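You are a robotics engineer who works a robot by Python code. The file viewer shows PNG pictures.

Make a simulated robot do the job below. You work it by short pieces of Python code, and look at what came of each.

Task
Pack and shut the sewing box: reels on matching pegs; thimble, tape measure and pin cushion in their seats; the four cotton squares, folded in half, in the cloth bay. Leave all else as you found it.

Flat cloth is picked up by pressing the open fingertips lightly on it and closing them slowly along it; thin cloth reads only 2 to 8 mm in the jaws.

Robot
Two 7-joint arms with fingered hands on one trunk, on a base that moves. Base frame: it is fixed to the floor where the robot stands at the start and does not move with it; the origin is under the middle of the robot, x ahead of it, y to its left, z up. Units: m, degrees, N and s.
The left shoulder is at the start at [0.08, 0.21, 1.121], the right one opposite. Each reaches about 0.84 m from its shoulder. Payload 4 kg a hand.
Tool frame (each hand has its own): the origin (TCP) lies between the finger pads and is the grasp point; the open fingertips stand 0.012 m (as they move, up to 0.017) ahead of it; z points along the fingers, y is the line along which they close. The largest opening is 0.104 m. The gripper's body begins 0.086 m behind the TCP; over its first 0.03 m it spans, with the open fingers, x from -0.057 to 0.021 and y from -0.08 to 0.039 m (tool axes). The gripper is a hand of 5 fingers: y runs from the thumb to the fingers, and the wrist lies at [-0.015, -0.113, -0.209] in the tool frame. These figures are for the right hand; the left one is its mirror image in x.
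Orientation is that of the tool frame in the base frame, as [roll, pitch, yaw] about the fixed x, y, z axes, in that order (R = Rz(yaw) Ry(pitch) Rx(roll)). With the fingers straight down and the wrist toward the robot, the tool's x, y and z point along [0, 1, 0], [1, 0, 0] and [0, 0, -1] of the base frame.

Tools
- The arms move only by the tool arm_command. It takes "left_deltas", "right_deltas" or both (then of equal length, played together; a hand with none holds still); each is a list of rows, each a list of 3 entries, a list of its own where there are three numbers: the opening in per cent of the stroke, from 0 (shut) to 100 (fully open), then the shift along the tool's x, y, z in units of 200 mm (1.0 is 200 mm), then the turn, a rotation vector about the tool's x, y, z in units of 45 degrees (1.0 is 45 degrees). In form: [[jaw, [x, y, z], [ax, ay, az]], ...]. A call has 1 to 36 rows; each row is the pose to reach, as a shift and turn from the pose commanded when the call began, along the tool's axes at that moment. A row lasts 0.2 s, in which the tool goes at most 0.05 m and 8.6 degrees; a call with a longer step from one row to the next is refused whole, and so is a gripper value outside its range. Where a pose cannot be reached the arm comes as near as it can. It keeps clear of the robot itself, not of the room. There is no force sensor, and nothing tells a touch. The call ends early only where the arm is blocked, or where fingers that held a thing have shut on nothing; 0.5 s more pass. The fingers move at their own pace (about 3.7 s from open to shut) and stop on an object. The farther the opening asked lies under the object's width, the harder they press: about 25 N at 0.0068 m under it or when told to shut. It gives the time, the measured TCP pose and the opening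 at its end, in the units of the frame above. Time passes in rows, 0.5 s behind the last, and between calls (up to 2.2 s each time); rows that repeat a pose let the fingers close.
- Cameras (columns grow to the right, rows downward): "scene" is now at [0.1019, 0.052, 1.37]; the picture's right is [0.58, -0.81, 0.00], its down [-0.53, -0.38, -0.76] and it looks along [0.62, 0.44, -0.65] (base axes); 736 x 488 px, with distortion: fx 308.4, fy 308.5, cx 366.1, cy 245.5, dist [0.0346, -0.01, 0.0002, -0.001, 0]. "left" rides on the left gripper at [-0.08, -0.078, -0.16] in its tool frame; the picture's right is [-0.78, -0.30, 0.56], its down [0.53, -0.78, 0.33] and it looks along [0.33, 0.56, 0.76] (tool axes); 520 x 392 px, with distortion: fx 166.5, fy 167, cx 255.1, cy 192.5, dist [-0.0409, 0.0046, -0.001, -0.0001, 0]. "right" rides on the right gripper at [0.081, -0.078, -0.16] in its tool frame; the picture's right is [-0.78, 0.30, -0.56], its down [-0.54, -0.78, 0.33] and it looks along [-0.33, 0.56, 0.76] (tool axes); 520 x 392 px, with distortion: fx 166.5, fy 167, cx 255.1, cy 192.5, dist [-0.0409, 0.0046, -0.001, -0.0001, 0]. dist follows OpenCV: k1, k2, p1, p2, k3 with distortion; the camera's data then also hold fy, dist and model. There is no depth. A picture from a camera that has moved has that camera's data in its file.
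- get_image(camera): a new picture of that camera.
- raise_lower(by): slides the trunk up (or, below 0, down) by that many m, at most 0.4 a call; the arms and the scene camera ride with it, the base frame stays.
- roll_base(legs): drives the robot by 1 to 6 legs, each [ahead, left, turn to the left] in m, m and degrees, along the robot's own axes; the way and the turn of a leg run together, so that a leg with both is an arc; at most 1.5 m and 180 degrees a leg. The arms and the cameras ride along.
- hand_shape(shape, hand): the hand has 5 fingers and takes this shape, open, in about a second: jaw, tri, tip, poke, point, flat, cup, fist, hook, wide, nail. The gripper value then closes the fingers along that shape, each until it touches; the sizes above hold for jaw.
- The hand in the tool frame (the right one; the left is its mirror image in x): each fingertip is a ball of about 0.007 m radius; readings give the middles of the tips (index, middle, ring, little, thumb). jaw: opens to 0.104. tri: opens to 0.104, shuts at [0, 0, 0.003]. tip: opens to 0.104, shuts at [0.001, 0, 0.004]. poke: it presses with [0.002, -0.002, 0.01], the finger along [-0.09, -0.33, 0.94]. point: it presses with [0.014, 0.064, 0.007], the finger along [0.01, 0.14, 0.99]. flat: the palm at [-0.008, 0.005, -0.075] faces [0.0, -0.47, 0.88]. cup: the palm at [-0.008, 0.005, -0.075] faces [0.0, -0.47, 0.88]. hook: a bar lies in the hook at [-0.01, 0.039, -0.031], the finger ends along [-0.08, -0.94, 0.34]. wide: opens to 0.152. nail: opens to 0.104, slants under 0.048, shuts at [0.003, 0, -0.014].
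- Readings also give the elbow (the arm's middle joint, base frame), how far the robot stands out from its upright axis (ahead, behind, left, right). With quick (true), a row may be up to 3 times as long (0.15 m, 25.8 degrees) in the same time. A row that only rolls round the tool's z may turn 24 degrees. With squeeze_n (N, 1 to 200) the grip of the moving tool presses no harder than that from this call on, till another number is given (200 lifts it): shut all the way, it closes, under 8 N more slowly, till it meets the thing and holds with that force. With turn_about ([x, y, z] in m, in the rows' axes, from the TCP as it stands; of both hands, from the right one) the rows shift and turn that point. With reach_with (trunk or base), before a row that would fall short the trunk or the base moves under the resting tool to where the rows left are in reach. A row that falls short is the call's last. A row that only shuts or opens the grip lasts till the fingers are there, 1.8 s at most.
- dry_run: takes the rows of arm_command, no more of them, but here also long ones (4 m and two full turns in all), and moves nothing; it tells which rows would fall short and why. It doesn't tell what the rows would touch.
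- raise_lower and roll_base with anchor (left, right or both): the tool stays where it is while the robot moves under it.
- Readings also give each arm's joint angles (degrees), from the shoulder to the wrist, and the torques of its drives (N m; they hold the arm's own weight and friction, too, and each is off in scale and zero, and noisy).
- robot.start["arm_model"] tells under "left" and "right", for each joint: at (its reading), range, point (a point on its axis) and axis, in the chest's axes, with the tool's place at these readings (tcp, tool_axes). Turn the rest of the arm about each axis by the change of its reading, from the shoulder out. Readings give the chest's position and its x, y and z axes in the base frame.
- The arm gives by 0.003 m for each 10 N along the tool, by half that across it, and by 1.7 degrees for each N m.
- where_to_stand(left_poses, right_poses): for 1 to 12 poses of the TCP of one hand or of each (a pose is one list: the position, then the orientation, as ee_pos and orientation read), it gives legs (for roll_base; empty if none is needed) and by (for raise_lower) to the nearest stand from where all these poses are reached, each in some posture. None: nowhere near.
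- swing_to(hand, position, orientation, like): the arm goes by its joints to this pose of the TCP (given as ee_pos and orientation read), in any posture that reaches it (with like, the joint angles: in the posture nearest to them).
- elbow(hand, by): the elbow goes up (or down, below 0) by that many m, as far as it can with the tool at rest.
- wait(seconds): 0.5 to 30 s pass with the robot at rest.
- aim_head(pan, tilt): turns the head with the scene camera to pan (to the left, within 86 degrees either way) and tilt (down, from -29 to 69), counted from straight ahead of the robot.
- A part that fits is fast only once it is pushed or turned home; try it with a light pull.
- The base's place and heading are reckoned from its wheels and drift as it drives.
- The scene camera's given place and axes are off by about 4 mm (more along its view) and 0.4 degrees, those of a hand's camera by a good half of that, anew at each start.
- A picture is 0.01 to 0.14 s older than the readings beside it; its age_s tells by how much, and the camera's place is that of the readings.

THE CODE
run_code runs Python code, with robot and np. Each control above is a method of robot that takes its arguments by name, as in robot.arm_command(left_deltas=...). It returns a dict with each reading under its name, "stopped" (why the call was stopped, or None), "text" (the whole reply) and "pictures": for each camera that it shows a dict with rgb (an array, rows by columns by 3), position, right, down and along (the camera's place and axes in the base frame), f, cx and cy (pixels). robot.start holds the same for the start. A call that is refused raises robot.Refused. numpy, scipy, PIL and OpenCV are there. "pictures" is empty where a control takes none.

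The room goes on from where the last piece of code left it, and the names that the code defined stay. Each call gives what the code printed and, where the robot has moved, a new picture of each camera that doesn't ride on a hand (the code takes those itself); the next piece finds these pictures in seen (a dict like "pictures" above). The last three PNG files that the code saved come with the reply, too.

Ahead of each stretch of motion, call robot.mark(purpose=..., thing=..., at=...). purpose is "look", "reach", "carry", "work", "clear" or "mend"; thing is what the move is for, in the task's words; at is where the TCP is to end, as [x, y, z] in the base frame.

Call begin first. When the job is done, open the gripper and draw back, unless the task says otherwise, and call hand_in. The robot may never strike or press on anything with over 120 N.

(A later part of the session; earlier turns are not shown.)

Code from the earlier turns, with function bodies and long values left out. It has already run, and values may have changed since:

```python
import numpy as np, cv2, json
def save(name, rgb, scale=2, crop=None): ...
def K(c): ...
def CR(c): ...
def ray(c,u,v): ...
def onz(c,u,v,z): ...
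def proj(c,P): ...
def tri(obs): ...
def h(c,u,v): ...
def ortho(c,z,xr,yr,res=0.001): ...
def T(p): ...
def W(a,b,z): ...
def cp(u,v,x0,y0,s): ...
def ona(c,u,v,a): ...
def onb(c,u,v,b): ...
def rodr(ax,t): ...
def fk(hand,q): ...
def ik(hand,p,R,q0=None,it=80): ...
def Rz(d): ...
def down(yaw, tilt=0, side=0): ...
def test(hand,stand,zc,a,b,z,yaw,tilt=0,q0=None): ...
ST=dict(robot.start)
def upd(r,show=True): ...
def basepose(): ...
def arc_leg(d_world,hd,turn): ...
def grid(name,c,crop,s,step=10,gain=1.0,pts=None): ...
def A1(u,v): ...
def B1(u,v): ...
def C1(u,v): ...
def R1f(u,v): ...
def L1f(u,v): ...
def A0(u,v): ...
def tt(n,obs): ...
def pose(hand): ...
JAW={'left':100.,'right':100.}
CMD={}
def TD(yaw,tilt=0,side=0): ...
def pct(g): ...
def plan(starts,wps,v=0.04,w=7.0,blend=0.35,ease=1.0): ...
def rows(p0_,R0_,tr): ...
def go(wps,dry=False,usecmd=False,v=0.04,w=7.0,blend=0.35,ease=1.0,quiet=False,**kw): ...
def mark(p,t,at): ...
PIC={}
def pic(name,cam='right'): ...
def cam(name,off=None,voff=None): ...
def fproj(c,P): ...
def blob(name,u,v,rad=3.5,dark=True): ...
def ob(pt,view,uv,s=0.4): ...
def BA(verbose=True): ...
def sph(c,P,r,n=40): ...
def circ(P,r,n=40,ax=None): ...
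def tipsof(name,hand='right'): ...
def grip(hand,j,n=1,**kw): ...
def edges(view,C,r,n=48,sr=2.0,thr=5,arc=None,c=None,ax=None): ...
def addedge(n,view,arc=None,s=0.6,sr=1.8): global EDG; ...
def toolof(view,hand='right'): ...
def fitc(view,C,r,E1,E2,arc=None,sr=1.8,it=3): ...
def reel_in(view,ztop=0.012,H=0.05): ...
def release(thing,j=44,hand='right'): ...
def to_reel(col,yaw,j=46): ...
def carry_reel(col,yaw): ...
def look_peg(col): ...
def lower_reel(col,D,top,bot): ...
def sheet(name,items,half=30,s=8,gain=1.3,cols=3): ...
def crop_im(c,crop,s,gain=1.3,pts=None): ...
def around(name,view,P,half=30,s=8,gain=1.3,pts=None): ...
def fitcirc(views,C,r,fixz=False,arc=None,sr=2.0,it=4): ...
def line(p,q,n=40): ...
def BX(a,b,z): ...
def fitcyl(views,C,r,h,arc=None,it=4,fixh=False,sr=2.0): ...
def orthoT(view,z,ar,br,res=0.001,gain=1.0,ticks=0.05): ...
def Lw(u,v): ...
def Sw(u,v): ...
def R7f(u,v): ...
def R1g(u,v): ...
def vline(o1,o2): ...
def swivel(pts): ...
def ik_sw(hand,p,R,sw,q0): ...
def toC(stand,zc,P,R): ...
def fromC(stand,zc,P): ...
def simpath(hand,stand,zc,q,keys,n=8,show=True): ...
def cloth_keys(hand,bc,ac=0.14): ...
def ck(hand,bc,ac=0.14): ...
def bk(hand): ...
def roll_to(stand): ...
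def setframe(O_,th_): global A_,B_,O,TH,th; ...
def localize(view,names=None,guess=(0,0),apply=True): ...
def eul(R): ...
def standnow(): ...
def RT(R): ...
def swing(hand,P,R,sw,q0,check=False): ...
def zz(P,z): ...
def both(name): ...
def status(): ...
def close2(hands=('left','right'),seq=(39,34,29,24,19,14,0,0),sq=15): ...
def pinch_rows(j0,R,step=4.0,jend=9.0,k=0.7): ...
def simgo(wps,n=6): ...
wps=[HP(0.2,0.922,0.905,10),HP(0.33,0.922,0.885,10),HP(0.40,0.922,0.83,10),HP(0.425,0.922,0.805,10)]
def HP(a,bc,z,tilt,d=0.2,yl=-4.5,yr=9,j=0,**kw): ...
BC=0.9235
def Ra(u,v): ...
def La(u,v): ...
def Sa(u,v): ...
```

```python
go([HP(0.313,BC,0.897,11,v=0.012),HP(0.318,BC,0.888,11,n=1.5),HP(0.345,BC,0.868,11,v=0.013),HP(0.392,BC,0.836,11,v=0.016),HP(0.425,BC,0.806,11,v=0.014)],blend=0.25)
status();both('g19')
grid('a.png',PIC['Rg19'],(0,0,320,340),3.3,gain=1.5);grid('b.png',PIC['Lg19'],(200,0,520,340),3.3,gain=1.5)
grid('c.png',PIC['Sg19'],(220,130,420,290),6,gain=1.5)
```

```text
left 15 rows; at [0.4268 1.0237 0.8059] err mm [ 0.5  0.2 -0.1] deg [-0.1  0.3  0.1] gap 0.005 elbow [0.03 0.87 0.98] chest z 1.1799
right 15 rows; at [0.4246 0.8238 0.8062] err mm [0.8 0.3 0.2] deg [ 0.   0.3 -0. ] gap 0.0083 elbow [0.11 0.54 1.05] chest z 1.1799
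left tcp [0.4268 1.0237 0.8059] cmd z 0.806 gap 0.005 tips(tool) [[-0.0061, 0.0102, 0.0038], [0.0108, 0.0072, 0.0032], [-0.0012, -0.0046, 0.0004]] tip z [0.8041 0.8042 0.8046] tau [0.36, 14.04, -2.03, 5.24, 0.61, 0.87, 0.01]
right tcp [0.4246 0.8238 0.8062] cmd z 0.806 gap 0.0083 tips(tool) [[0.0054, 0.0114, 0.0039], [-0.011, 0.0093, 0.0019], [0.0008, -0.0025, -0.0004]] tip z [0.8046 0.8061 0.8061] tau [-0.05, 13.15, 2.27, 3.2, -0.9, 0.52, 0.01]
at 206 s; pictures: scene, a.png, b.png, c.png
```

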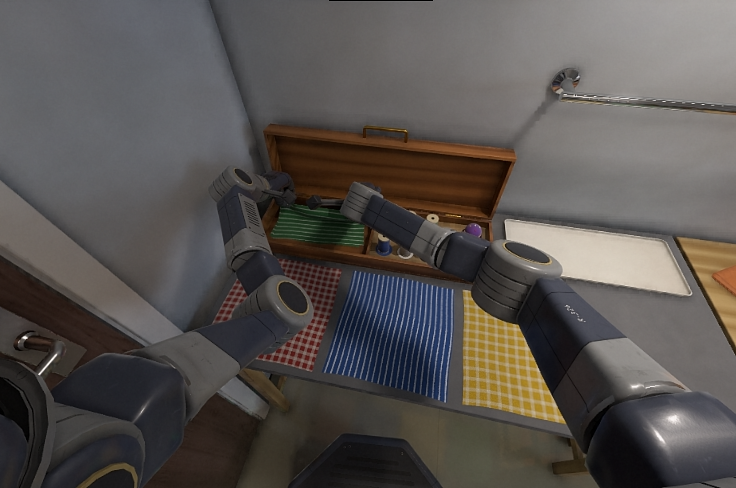

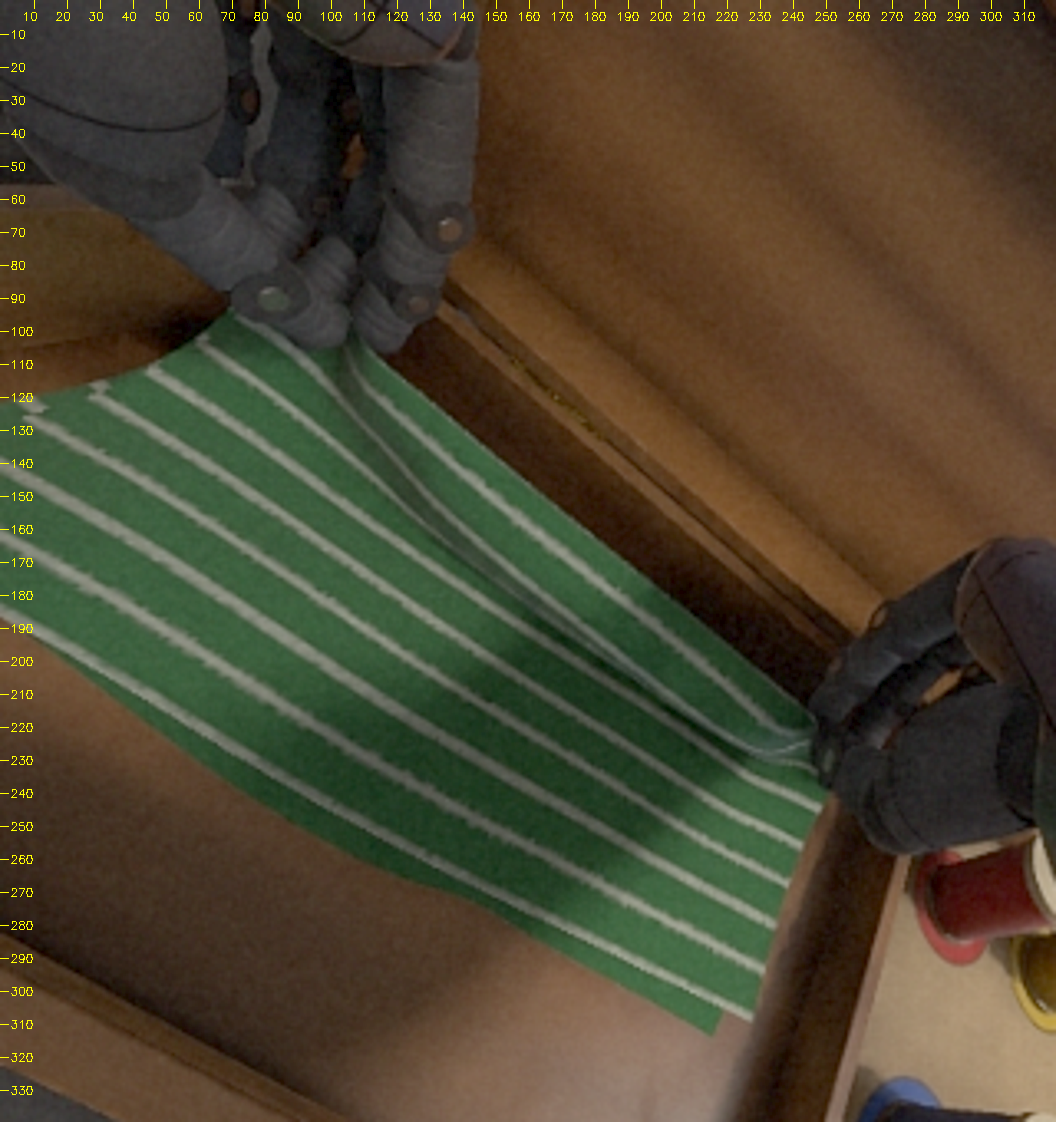

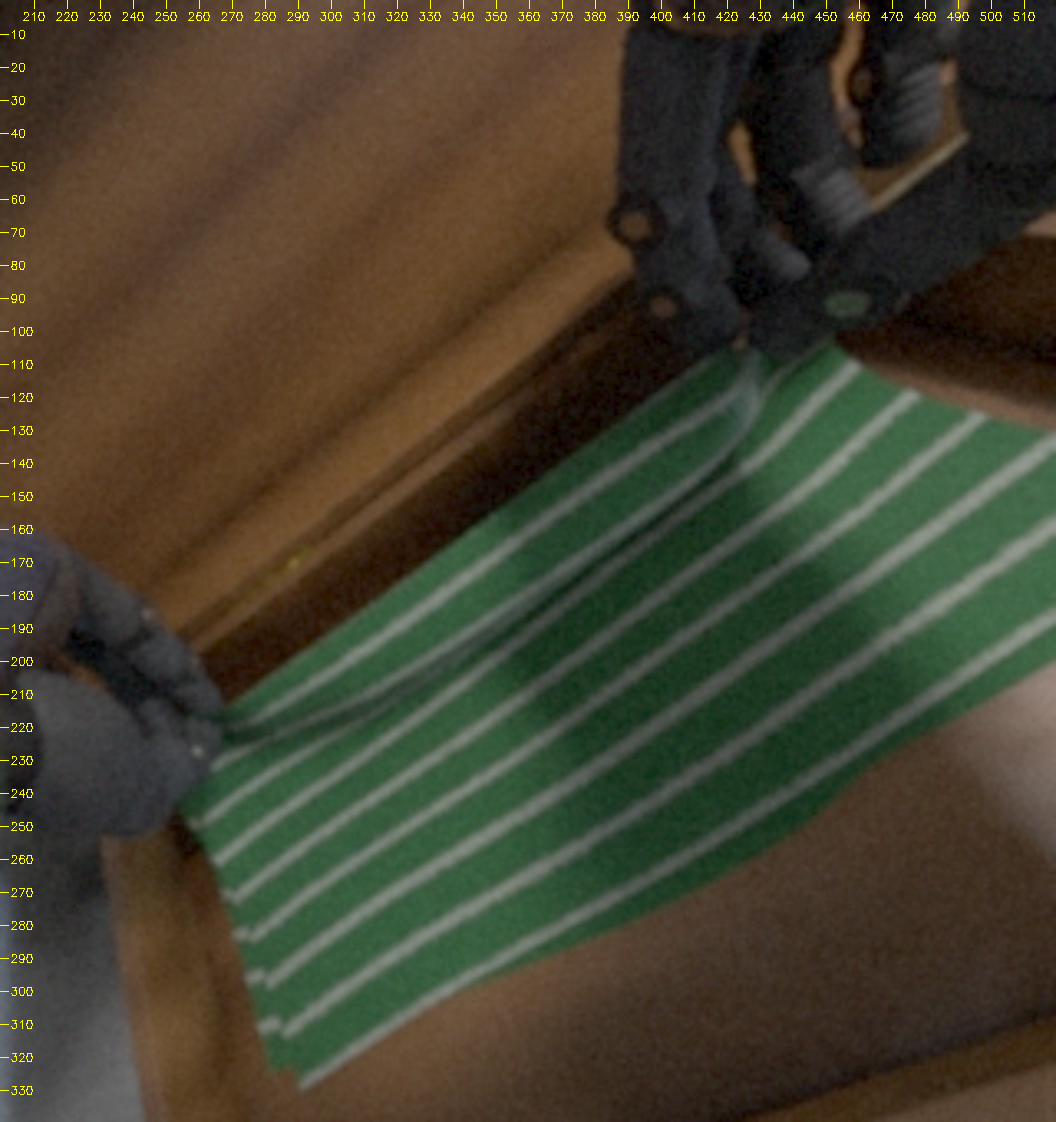

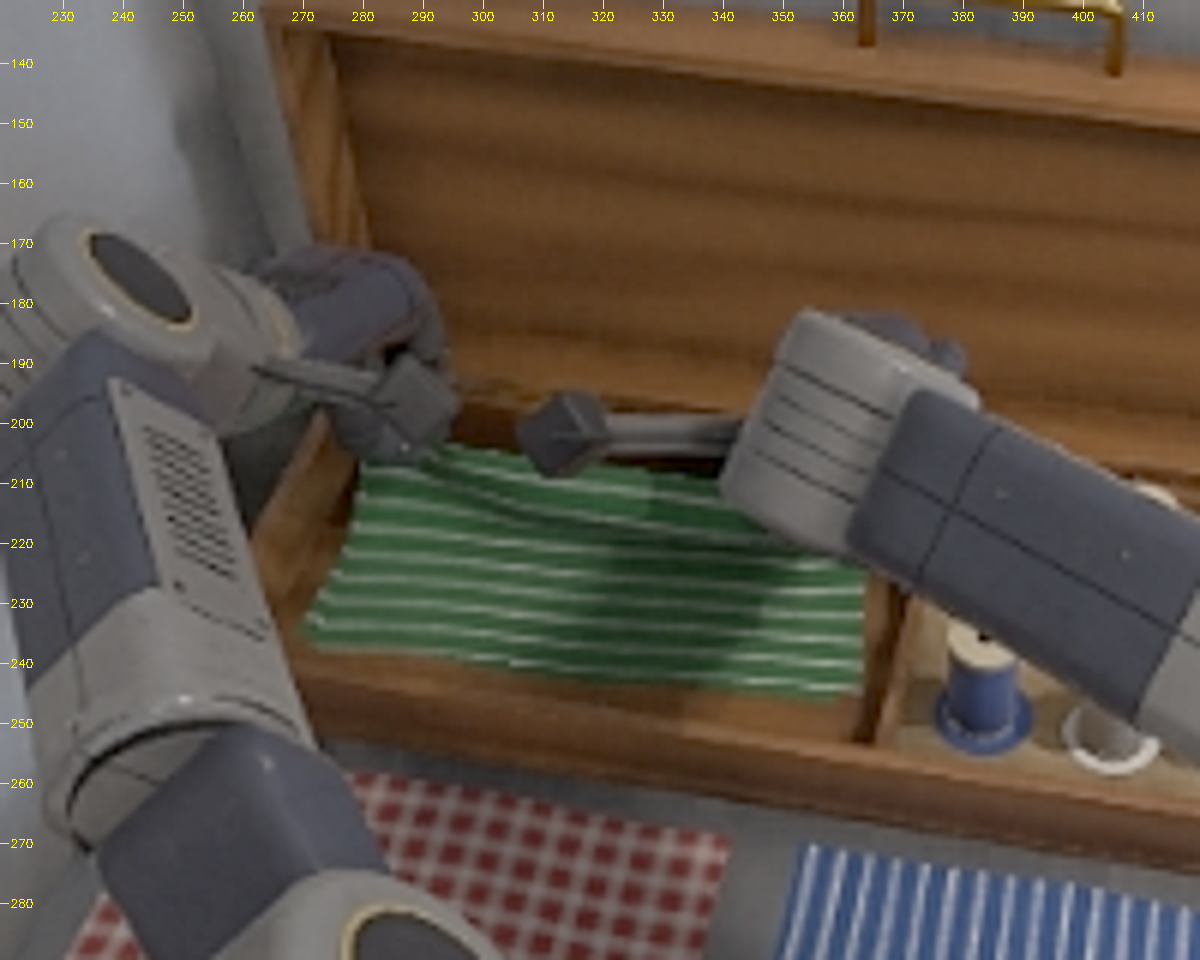

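```python
print(T(onz(cam('Rg19'),*cp(715,1035,0,0,3.3),0.77)),T(onz(cam('Rg19'),*cp(753,1020,0,0,3.3),0.773)),T(onz(cam('Lg19'),*cp(300,1088,200,0,3.3),0.773)),T(onz(cam('Lg19'),*cp(268,1070,200,0,3.3),0.77)))
mark('clear','green cotton square',W(0.36,BC-0.1,0.87))
go([HP(0.432,BC,0.802,11,n=1.5),HP(0.429,BC,0.803,11,j=20,n=4),HP(0.429,BC,0.835,11,j=20,v=0.012),HP(0.36,BC-0.01,0.875,8,j=44,v=0.025)],blend=0.2,ease=0.7)
status();both('g20')
save('a.png',np.hstack([orthoT(v,0.772,(0.26,0.49),(0.75,1.10),0.0005,1.5,0.02) for v in['Rg20','Lg20']]),1)
grid('c.png',PIC['Rg20'],(0,60,320,300),4,gain=1.5)
```

```text
[0.3395 0.8057 0.77  ] [0.3471 0.7974 0.773 ] [0.327  1.0429 0.773 ] [0.3342 1.0528 0.77  ]
left 13 rows; at [0.3614 1.0136 0.8747] err mm [ 0.1  0.1 -0.3] deg [-0.2 -0.3 -0.1] gap 0.0457 elbow [0.01 0.84 0.97] chest z 1.1798
right 13 rows; at [0.3582 0.8133 0.875 ] err mm [-0.5 -0.2  0. ] deg [-0.3 -0.2 -0. ] gap 0.0446 elbow [0.12 0.49 1.05] chest z 1.1798
left tcp [0.3614 1.0136 0.8747] cmd z 0.875 gap 0.0457 tips(tool) [[-0.0062, 0.0291, 0.0041], [0.0106, 0.0306, 0.0039], [0.0001, -0.0321, 0.0021]] tip z [0.8748 0.8751 0.868 ] tau [0.36, 11.95, -2.49, 5.07, 0.69, 0.61, 0.05]
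right tcp [0.3582 0.8133 0.875 ] cmd z 0.875 gap 0.0446 tips(tool) [[0.0055, 0.0298, 0.0037], [-0.0113, 0.0293, 0.0044], [0.0002, -0.031, 0.0036]] tip z [0.8756 0.8749 0.867 ] tau [-0.51, 11.67, 3.68, 3.47, -0.95, 0.5, -0.01]
at 209 s; pictures: scene, a.png, c.png
```

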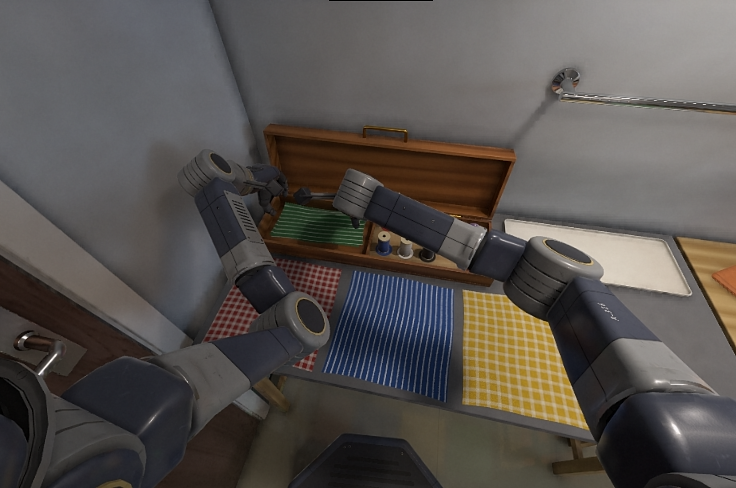

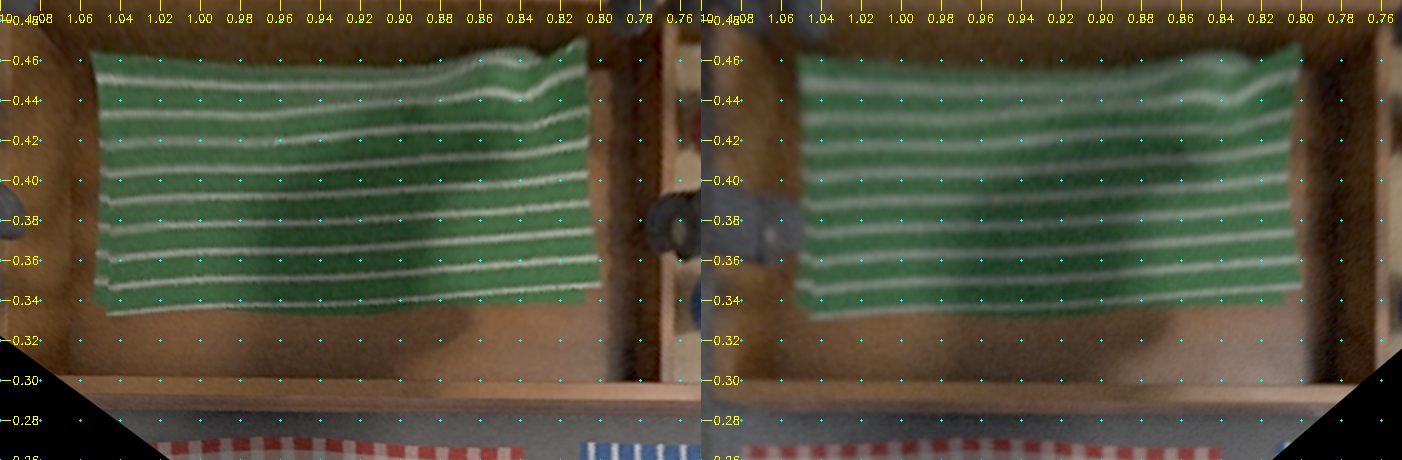

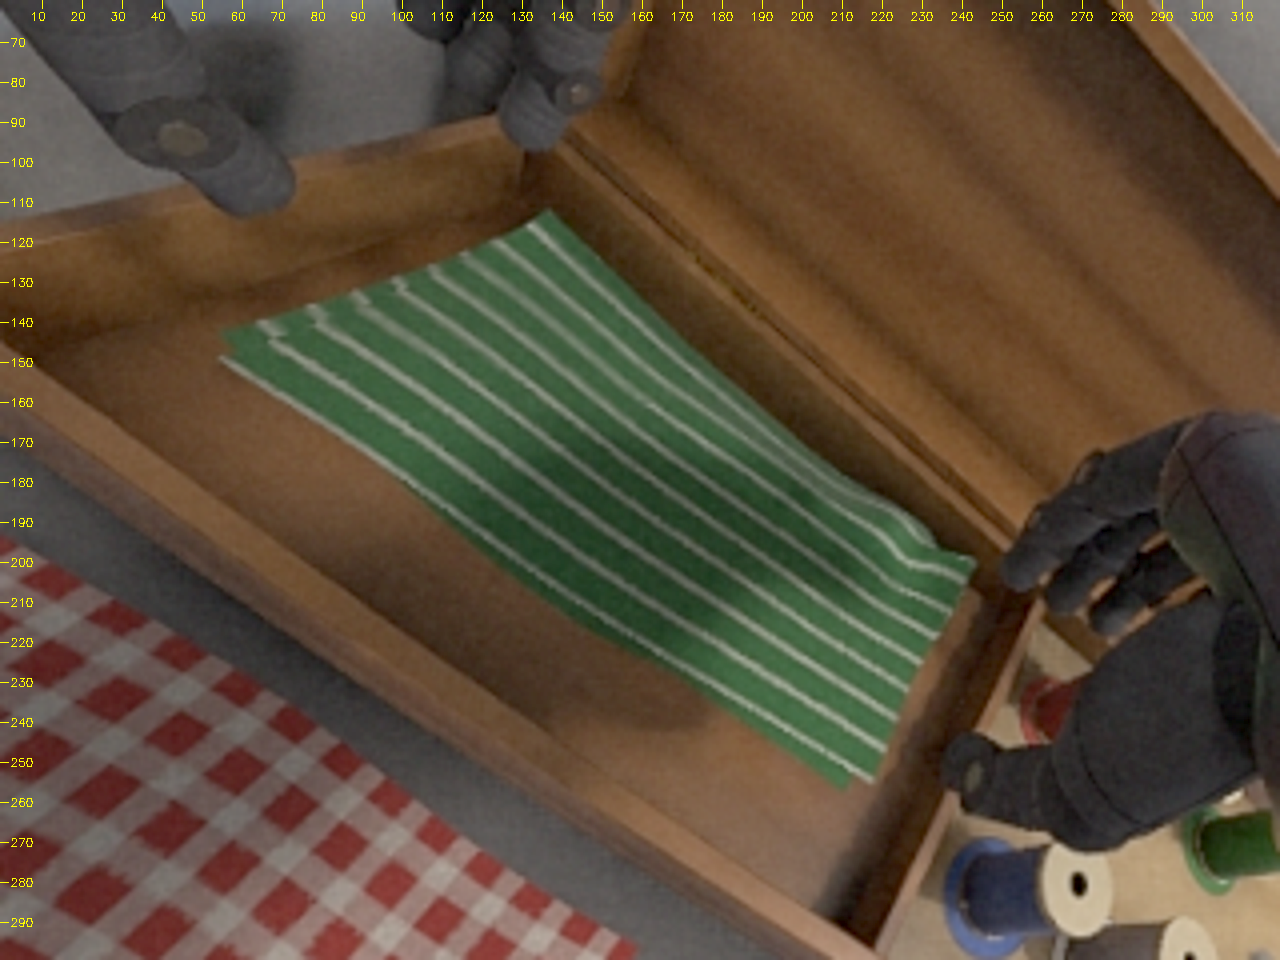

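```python
save('a.png',orthoT('Sg20',0.762,(-0.02,0.29),(0.26,0.85),0.0004,1.3,0.02),1)
save('b.png',orthoT('Sg17',0.762,(-0.02,0.29),(0.80,1.12),0.0004,1.3,0.02),1)
save('c.png',orthoT('Sg17',0.762,(-0.02,0.29),(0.26,0.60),0.0004,1.3,0.02),1)
```

```text
at 209 s; pictures: a.png, b.png, c.png
```

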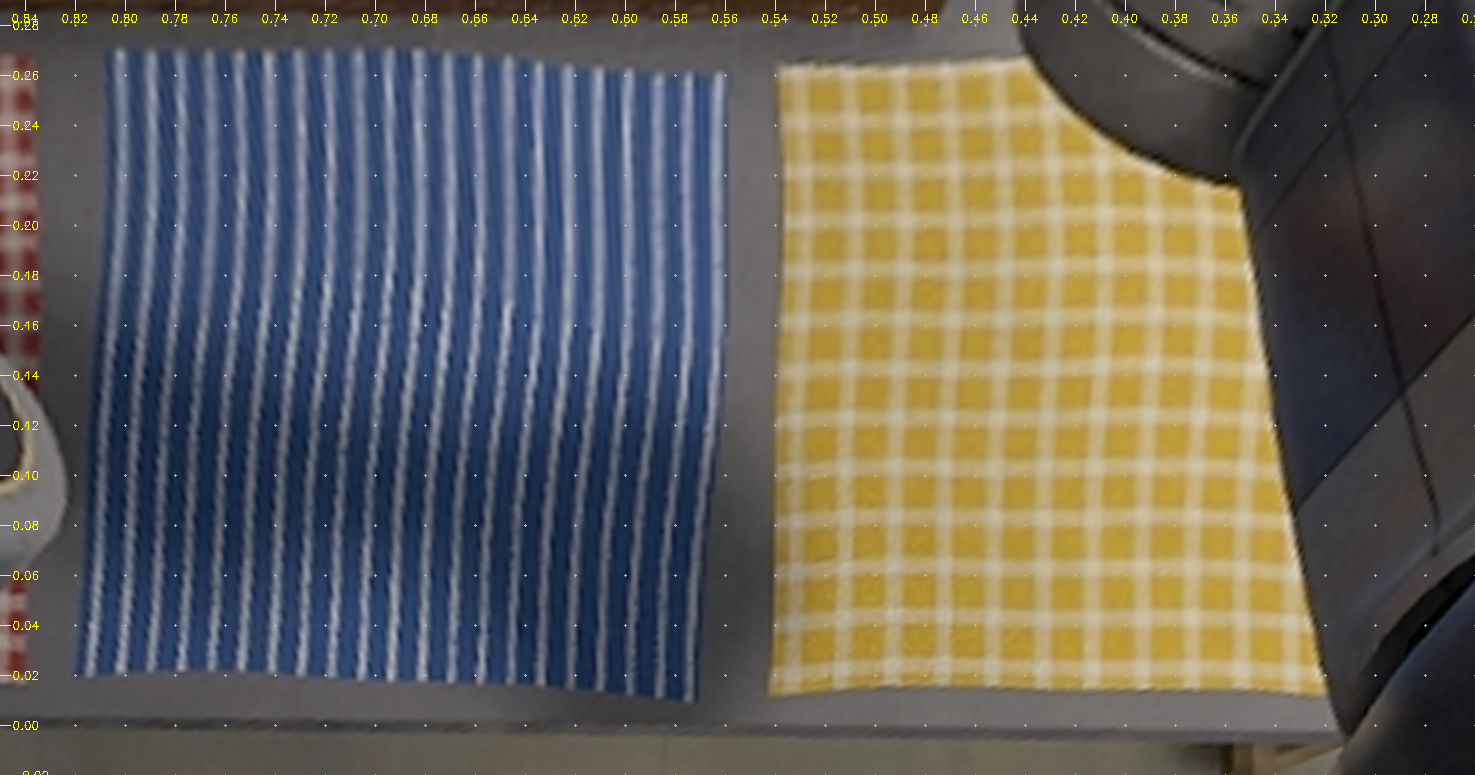

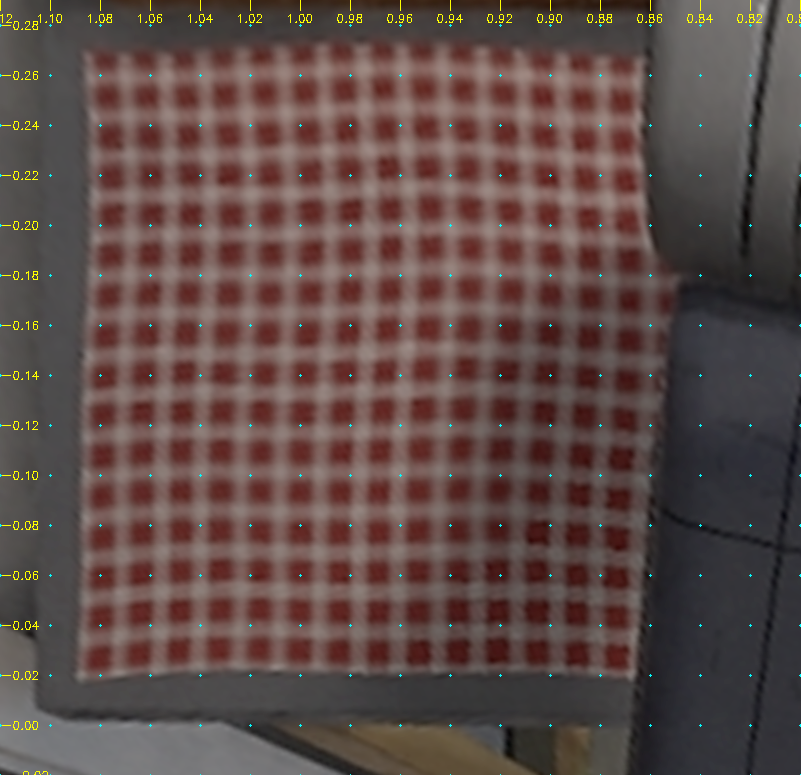

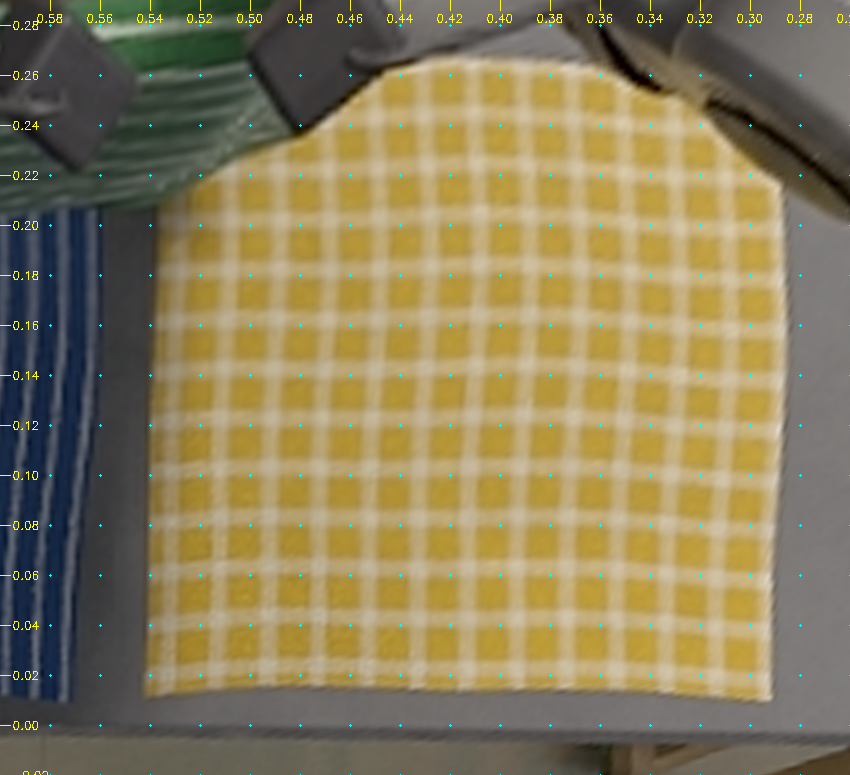

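```python
def approach(thing,PL,PR,RL,RR,via=(),j=45,dry=False,hands=('left','right')):
    def w_(z,**k):
        d=dict(left=(zz(PL,z),RL,j),right=(zz(PR,z),RR,j));return dict({h_:d[h_] for h_ in hands},**k)
    wps=list(via)+[w_(0.825,v=0.035),w_(0.782,v=0.018)]
    if dry: simgo(wps);go(wps,dry=True);return
    mark('reach',thing,PR if 'right' in hands else PL)
    go(wps)
    go([dict({h_:((PL,RL,j) if h_=='left' else (PR,RR,j)) for h_ in hands})],v=0.005,ease=0.6)
    status()
PL=W(0.147,0.788,0.7692);PR=W(0.138,0.586,0.7692);RL=TD(-8.5,0.85);RR=TD(3,0.65)
via=[HP(0.25,0.84,0.875,5,j=45)]
approach('blue cotton square',PL,PR,RL,RR,via,dry=True)
```

```text
l [0.251 0.94  0.875] q [-36.  29.  56. 104.  -2. -85. -35.] e 0.0001 elb [-0.08  0.81  0.91] wr [0.12 0.97 1.07] sw -25 minz 0.92 maxb 0.83
   l [0.147 0.788 0.825] q [-73.  -1.  49. 117.  -5. -79.  10.] e 0.0001 elb [-0.21  0.91  0.88] wr [0.03 0.82 1.03] sw 1 minz 9 maxb 0.91
   l [0.147 0.788 0.782] q [-75.  -8.  47. 112.  -4. -70.  16.] e 0.0001 elb [-0.22  0.94  0.88] wr [0.03 0.82 0.99] sw 7 minz 9 maxb 0.94
   r [0.249 0.74  0.875] q [ 15.  56. -82.  96.  17. -86.  70.] e 0.0 elb [0.09 0.41 1.01] wr [0.12 0.7  1.07] sw -59 minz 1.01 maxb 0.48
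   r [0.138 0.586 0.825] q [  61.   48. -116.  124.    6.  -85.   73.] e 0.0002 elb [-0.04  0.27  0.99] wr [0.02 0.57 1.03] sw -57 minz 0.98 maxb 0.39
   r [0.138 0.586 0.782] q [  64.   47. -124.  118.    1.  -77.   76.] e 0.0 elb [-0.05  0.27  0.98] wr [0.02 0.57 0.99] sw -58 minz 0.98 maxb 0.27
13 rows; every row is in reach
left fingertips at the last pose, as now bent (base frame): [[0.316, 0.903, 0.779], [0.314, 0.92, 0.779], [0.311, 0.936, 0.783], [0.311, 0.951, 0.795], [0.255, 0.9, 0.78]]
right fingertips at the last pose, as now bent (base frame): [[0.363, 0.725, 0.778], [0.369, 0.709, 0.778], [0.375, 0.693, 0.782], [0.381, 0.679, 0.794], [0.308, 0.698, 0.779]]
at 209 s; pictures: scene
```

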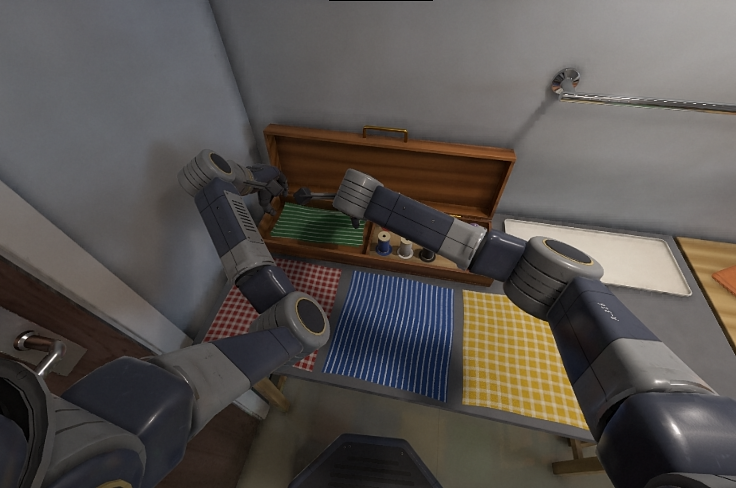

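```python
approach('blue cotton square',PL,PR,RL,RR,via)
def tilts():
    for h_ in('left','right'):
        p,R=pose(h_);print(h_,'tilt',round(np.degrees(np.arcsin(R[2,1])),2),'side',round(np.degrees(np.arcsin(R[2,0])),2),ST[h_+'_joint angles'])
tilts();both('b1')
save('c.png',np.hstack([orthoT(v,0.762,(-0.02,0.29),(0.53,0.85),0.0005,1.3) for v in['Rb1','Lb1']]),1)
```

```text
left 13 rows; at [0.1458 0.7877 0.7827] err mm [-1.2 -0.3  0.7] deg [0.  0.2 0.1] gap 0.0475 elbow [-0.22  0.93  0.88] chest z 1.1794
right 13 rows; at [0.1376 0.587  0.7825] err mm [-0.4  1.   0.5] deg [ 0.1 -0.1  0.1] gap 0.0461 elbow [-0.04  0.27  0.99] chest z 1.1794
left 4 rows; at [0.147  0.788  0.7715] err mm [-0.  -0.   2.3] deg [0.  0.2 0.1] gap 0.0479 elbow [-0.23  0.94  0.88] chest z 1.1797
right 4 rows; at [0.1378 0.5862 0.7723] err mm [-0.2  0.2  3.1] deg [0.2 0.1 0.1] gap 0.0461 elbow [-0.05  0.27  0.98] chest z 1.1797
left tcp [0.147  0.788  0.7715] cmd z 0.7692 gap 0.0479 tips(tool) [[-0.0056, 0.0309, 0.0039], [0.0106, 0.0306, 0.0039], [0.0016, -0.033, 0.0013]] tip z [0.768  0.7681 0.7697] tau [0.35, 0.6, 0.79, 3.27, -0.01, 0.24, 0.02]
right tcp [0.1378 0.5862 0.7723] cmd z 0.7692 gap 0.0461 tips(tool) [[0.0055, 0.0298, 0.0037], [-0.0113, 0.0293, 0.0044], [0.0002, -0.0308, 0.0029]] tip z [0.7688 0.7681 0.7692] tau [-0.6, 4.43, 1.62, 3.01, -0.28, -0.03, -0.13]
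left tilt 0.8 side 0.2 [-72.3, -7.7, 44.6, 110.2, -4.6, -68.1, 16.0]
right tilt 0.4 side 0.1 [63.2, 47.4, -124.3, 116.7, 1.0, -75.7, 77.5]
at 214 s; pictures: scene, c.png
```

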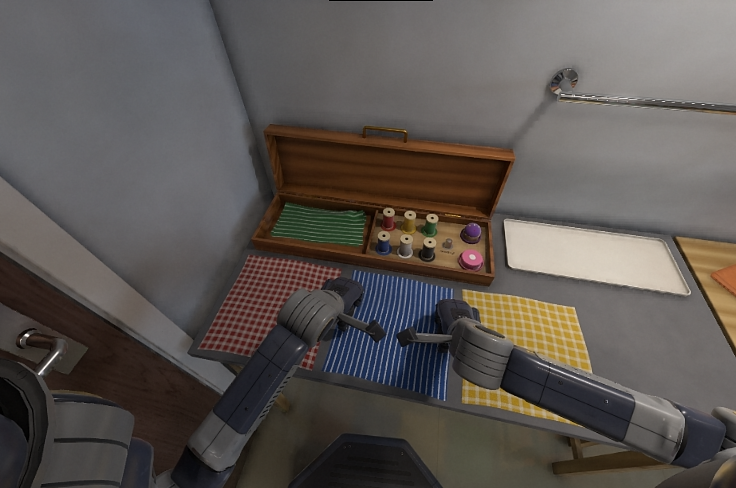

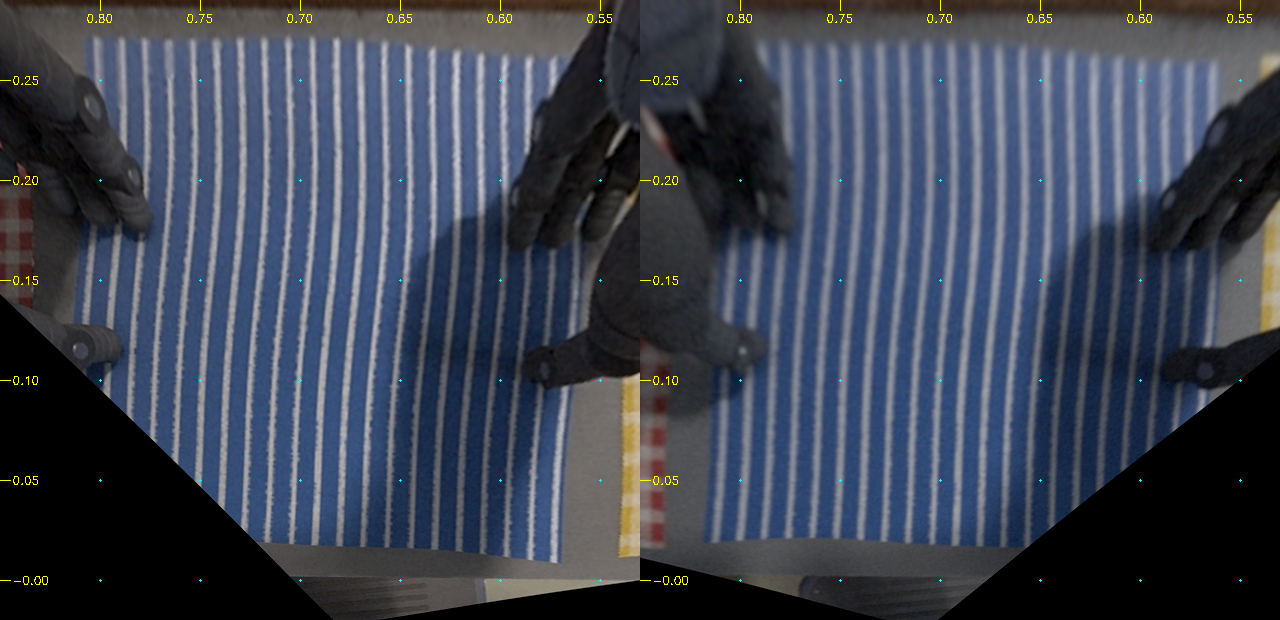

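```python
def pinch(thing,hands=('left','right'),k=0.85):
    mark('work',thing,pose(hands[-1])[0]);d={}
    for h_ in hands:
        rw=pinch_rows(JAW[h_],CMD[h_][1],k=k);d[h_+'_deltas']=rw+[rw[-1]];JAW[h_]=0.
    r=upd(robot.arm_command(**d,squeeze_n=15));status()
def show(n,br):
    both(n)
    save('c.png',np.hstack([orthoT(v+n,0.762,(-0.02,0.29),br,0.0005,1.3) for v in 'RL']),1)
    save('b.png',np.hstack([crop_im(PIC['R'+n],(0,0,300,300),2.5,1.5),crop_im(PIC['L'+n],(220,0,520,300),2.5,1.5)]),1)
pinch('blue cotton square');show('b2',(0.53,0.85))
```

```text
left tcp [0.1664 0.7847 0.7727] cmd z 0.7692 gap 0.0 tips(tool) [[-0.006, 0.0037, 0.0053], [0.0113, 0.0063, 0.0052], [-0.0003, -0.0059, 0.004]] tip z [0.7675 0.7676 0.7686] tau [0.55, -0.07, 0.44, 2.22, 0.1, -0.94, 0.01]
right tcp [0.1553 0.5879 0.771 ] cmd z 0.7692 gap 0.0101 tips(tool) [[0.0069, 0.0101, 0.0033], [-0.009, 0.0094, 0.0018], [0.0001, -0.0034, -0.0021]] tip z [0.7679 0.7693 0.7731] tau [0.33, 5.15, 2.46, 3.7, -0.78, -0.25, -0.06]
at 217 s; pictures: scene, c.png, b.png
```

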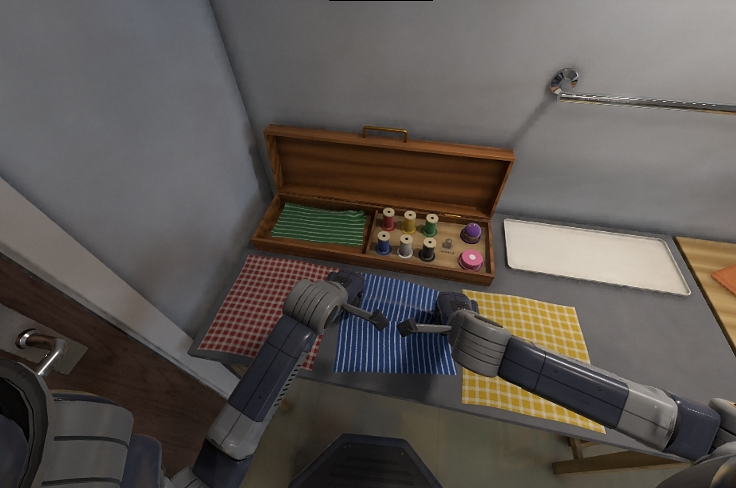

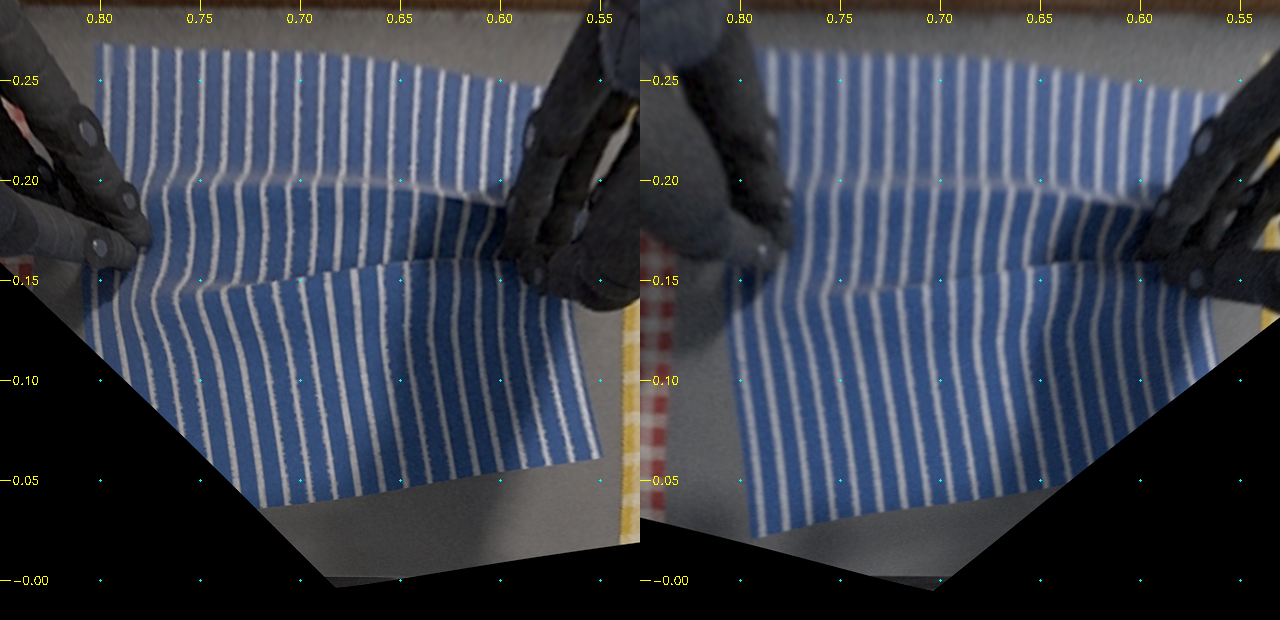

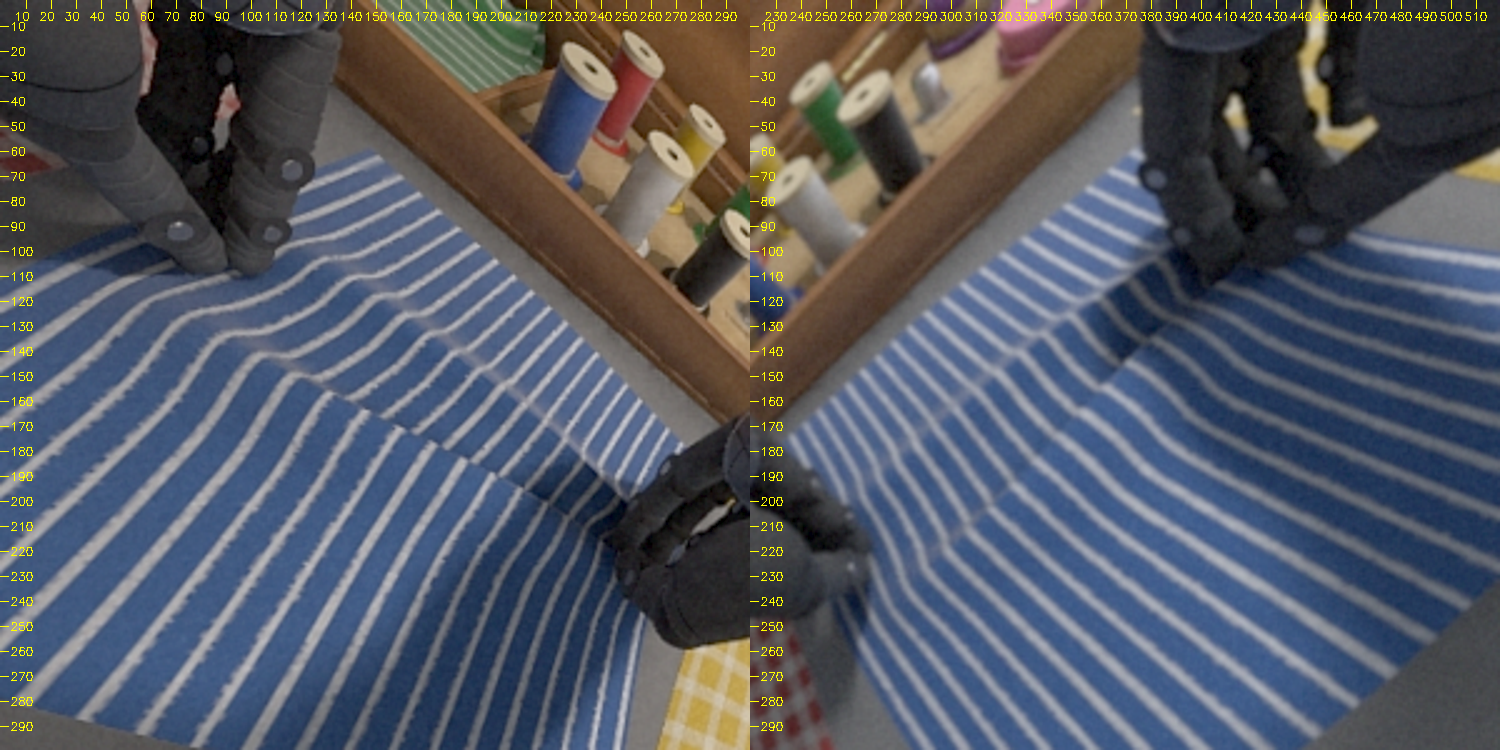

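```python
import inspect
status()
```

```text
left tcp [0.1664 0.7847 0.7727] cmd z 0.7692 gap 0.0 tips(tool) [[-0.006, 0.0037, 0.0053], [0.0113, 0.0063, 0.0052], [-0.0003, -0.0059, 0.004]] tip z [0.7675 0.7676 0.7686] tau [0.55, -0.07, 0.44, 2.22, 0.1, -0.94, 0.01]
right tcp [0.1553 0.5879 0.771 ] cmd z 0.7692 gap 0.0101 tips(tool) [[0.0069, 0.0101, 0.0033], [-0.009, 0.0094, 0.0018], [0.0001, -0.0034, -0.0021]] tip z [0.7679 0.7693 0.7731] tau [0.33, 5.15, 2.46, 3.7, -0.78, -0.25, -0.06]
at 217 s; pictures: none, as the robot has not moved
```

```python
show('b5',(0.52,0.86))
tilts()
save('a.png',PIC['Sb5']['rgb'] if isinstance(PIC['Sb5'],dict) else PIC['Sb5'],2)
```

```text
left tilt 1.0 side -0.1 [-70.8, -2.4, 47.0, 107.1, -5.1, -68.0, 10.9]
right tilt 0.8 side 0.2 [60.9, 48.1, -121.2, 114.1, 2.9, -74.0, 76.7]
at 217 s; pictures: c.png, b.png, a.png
```

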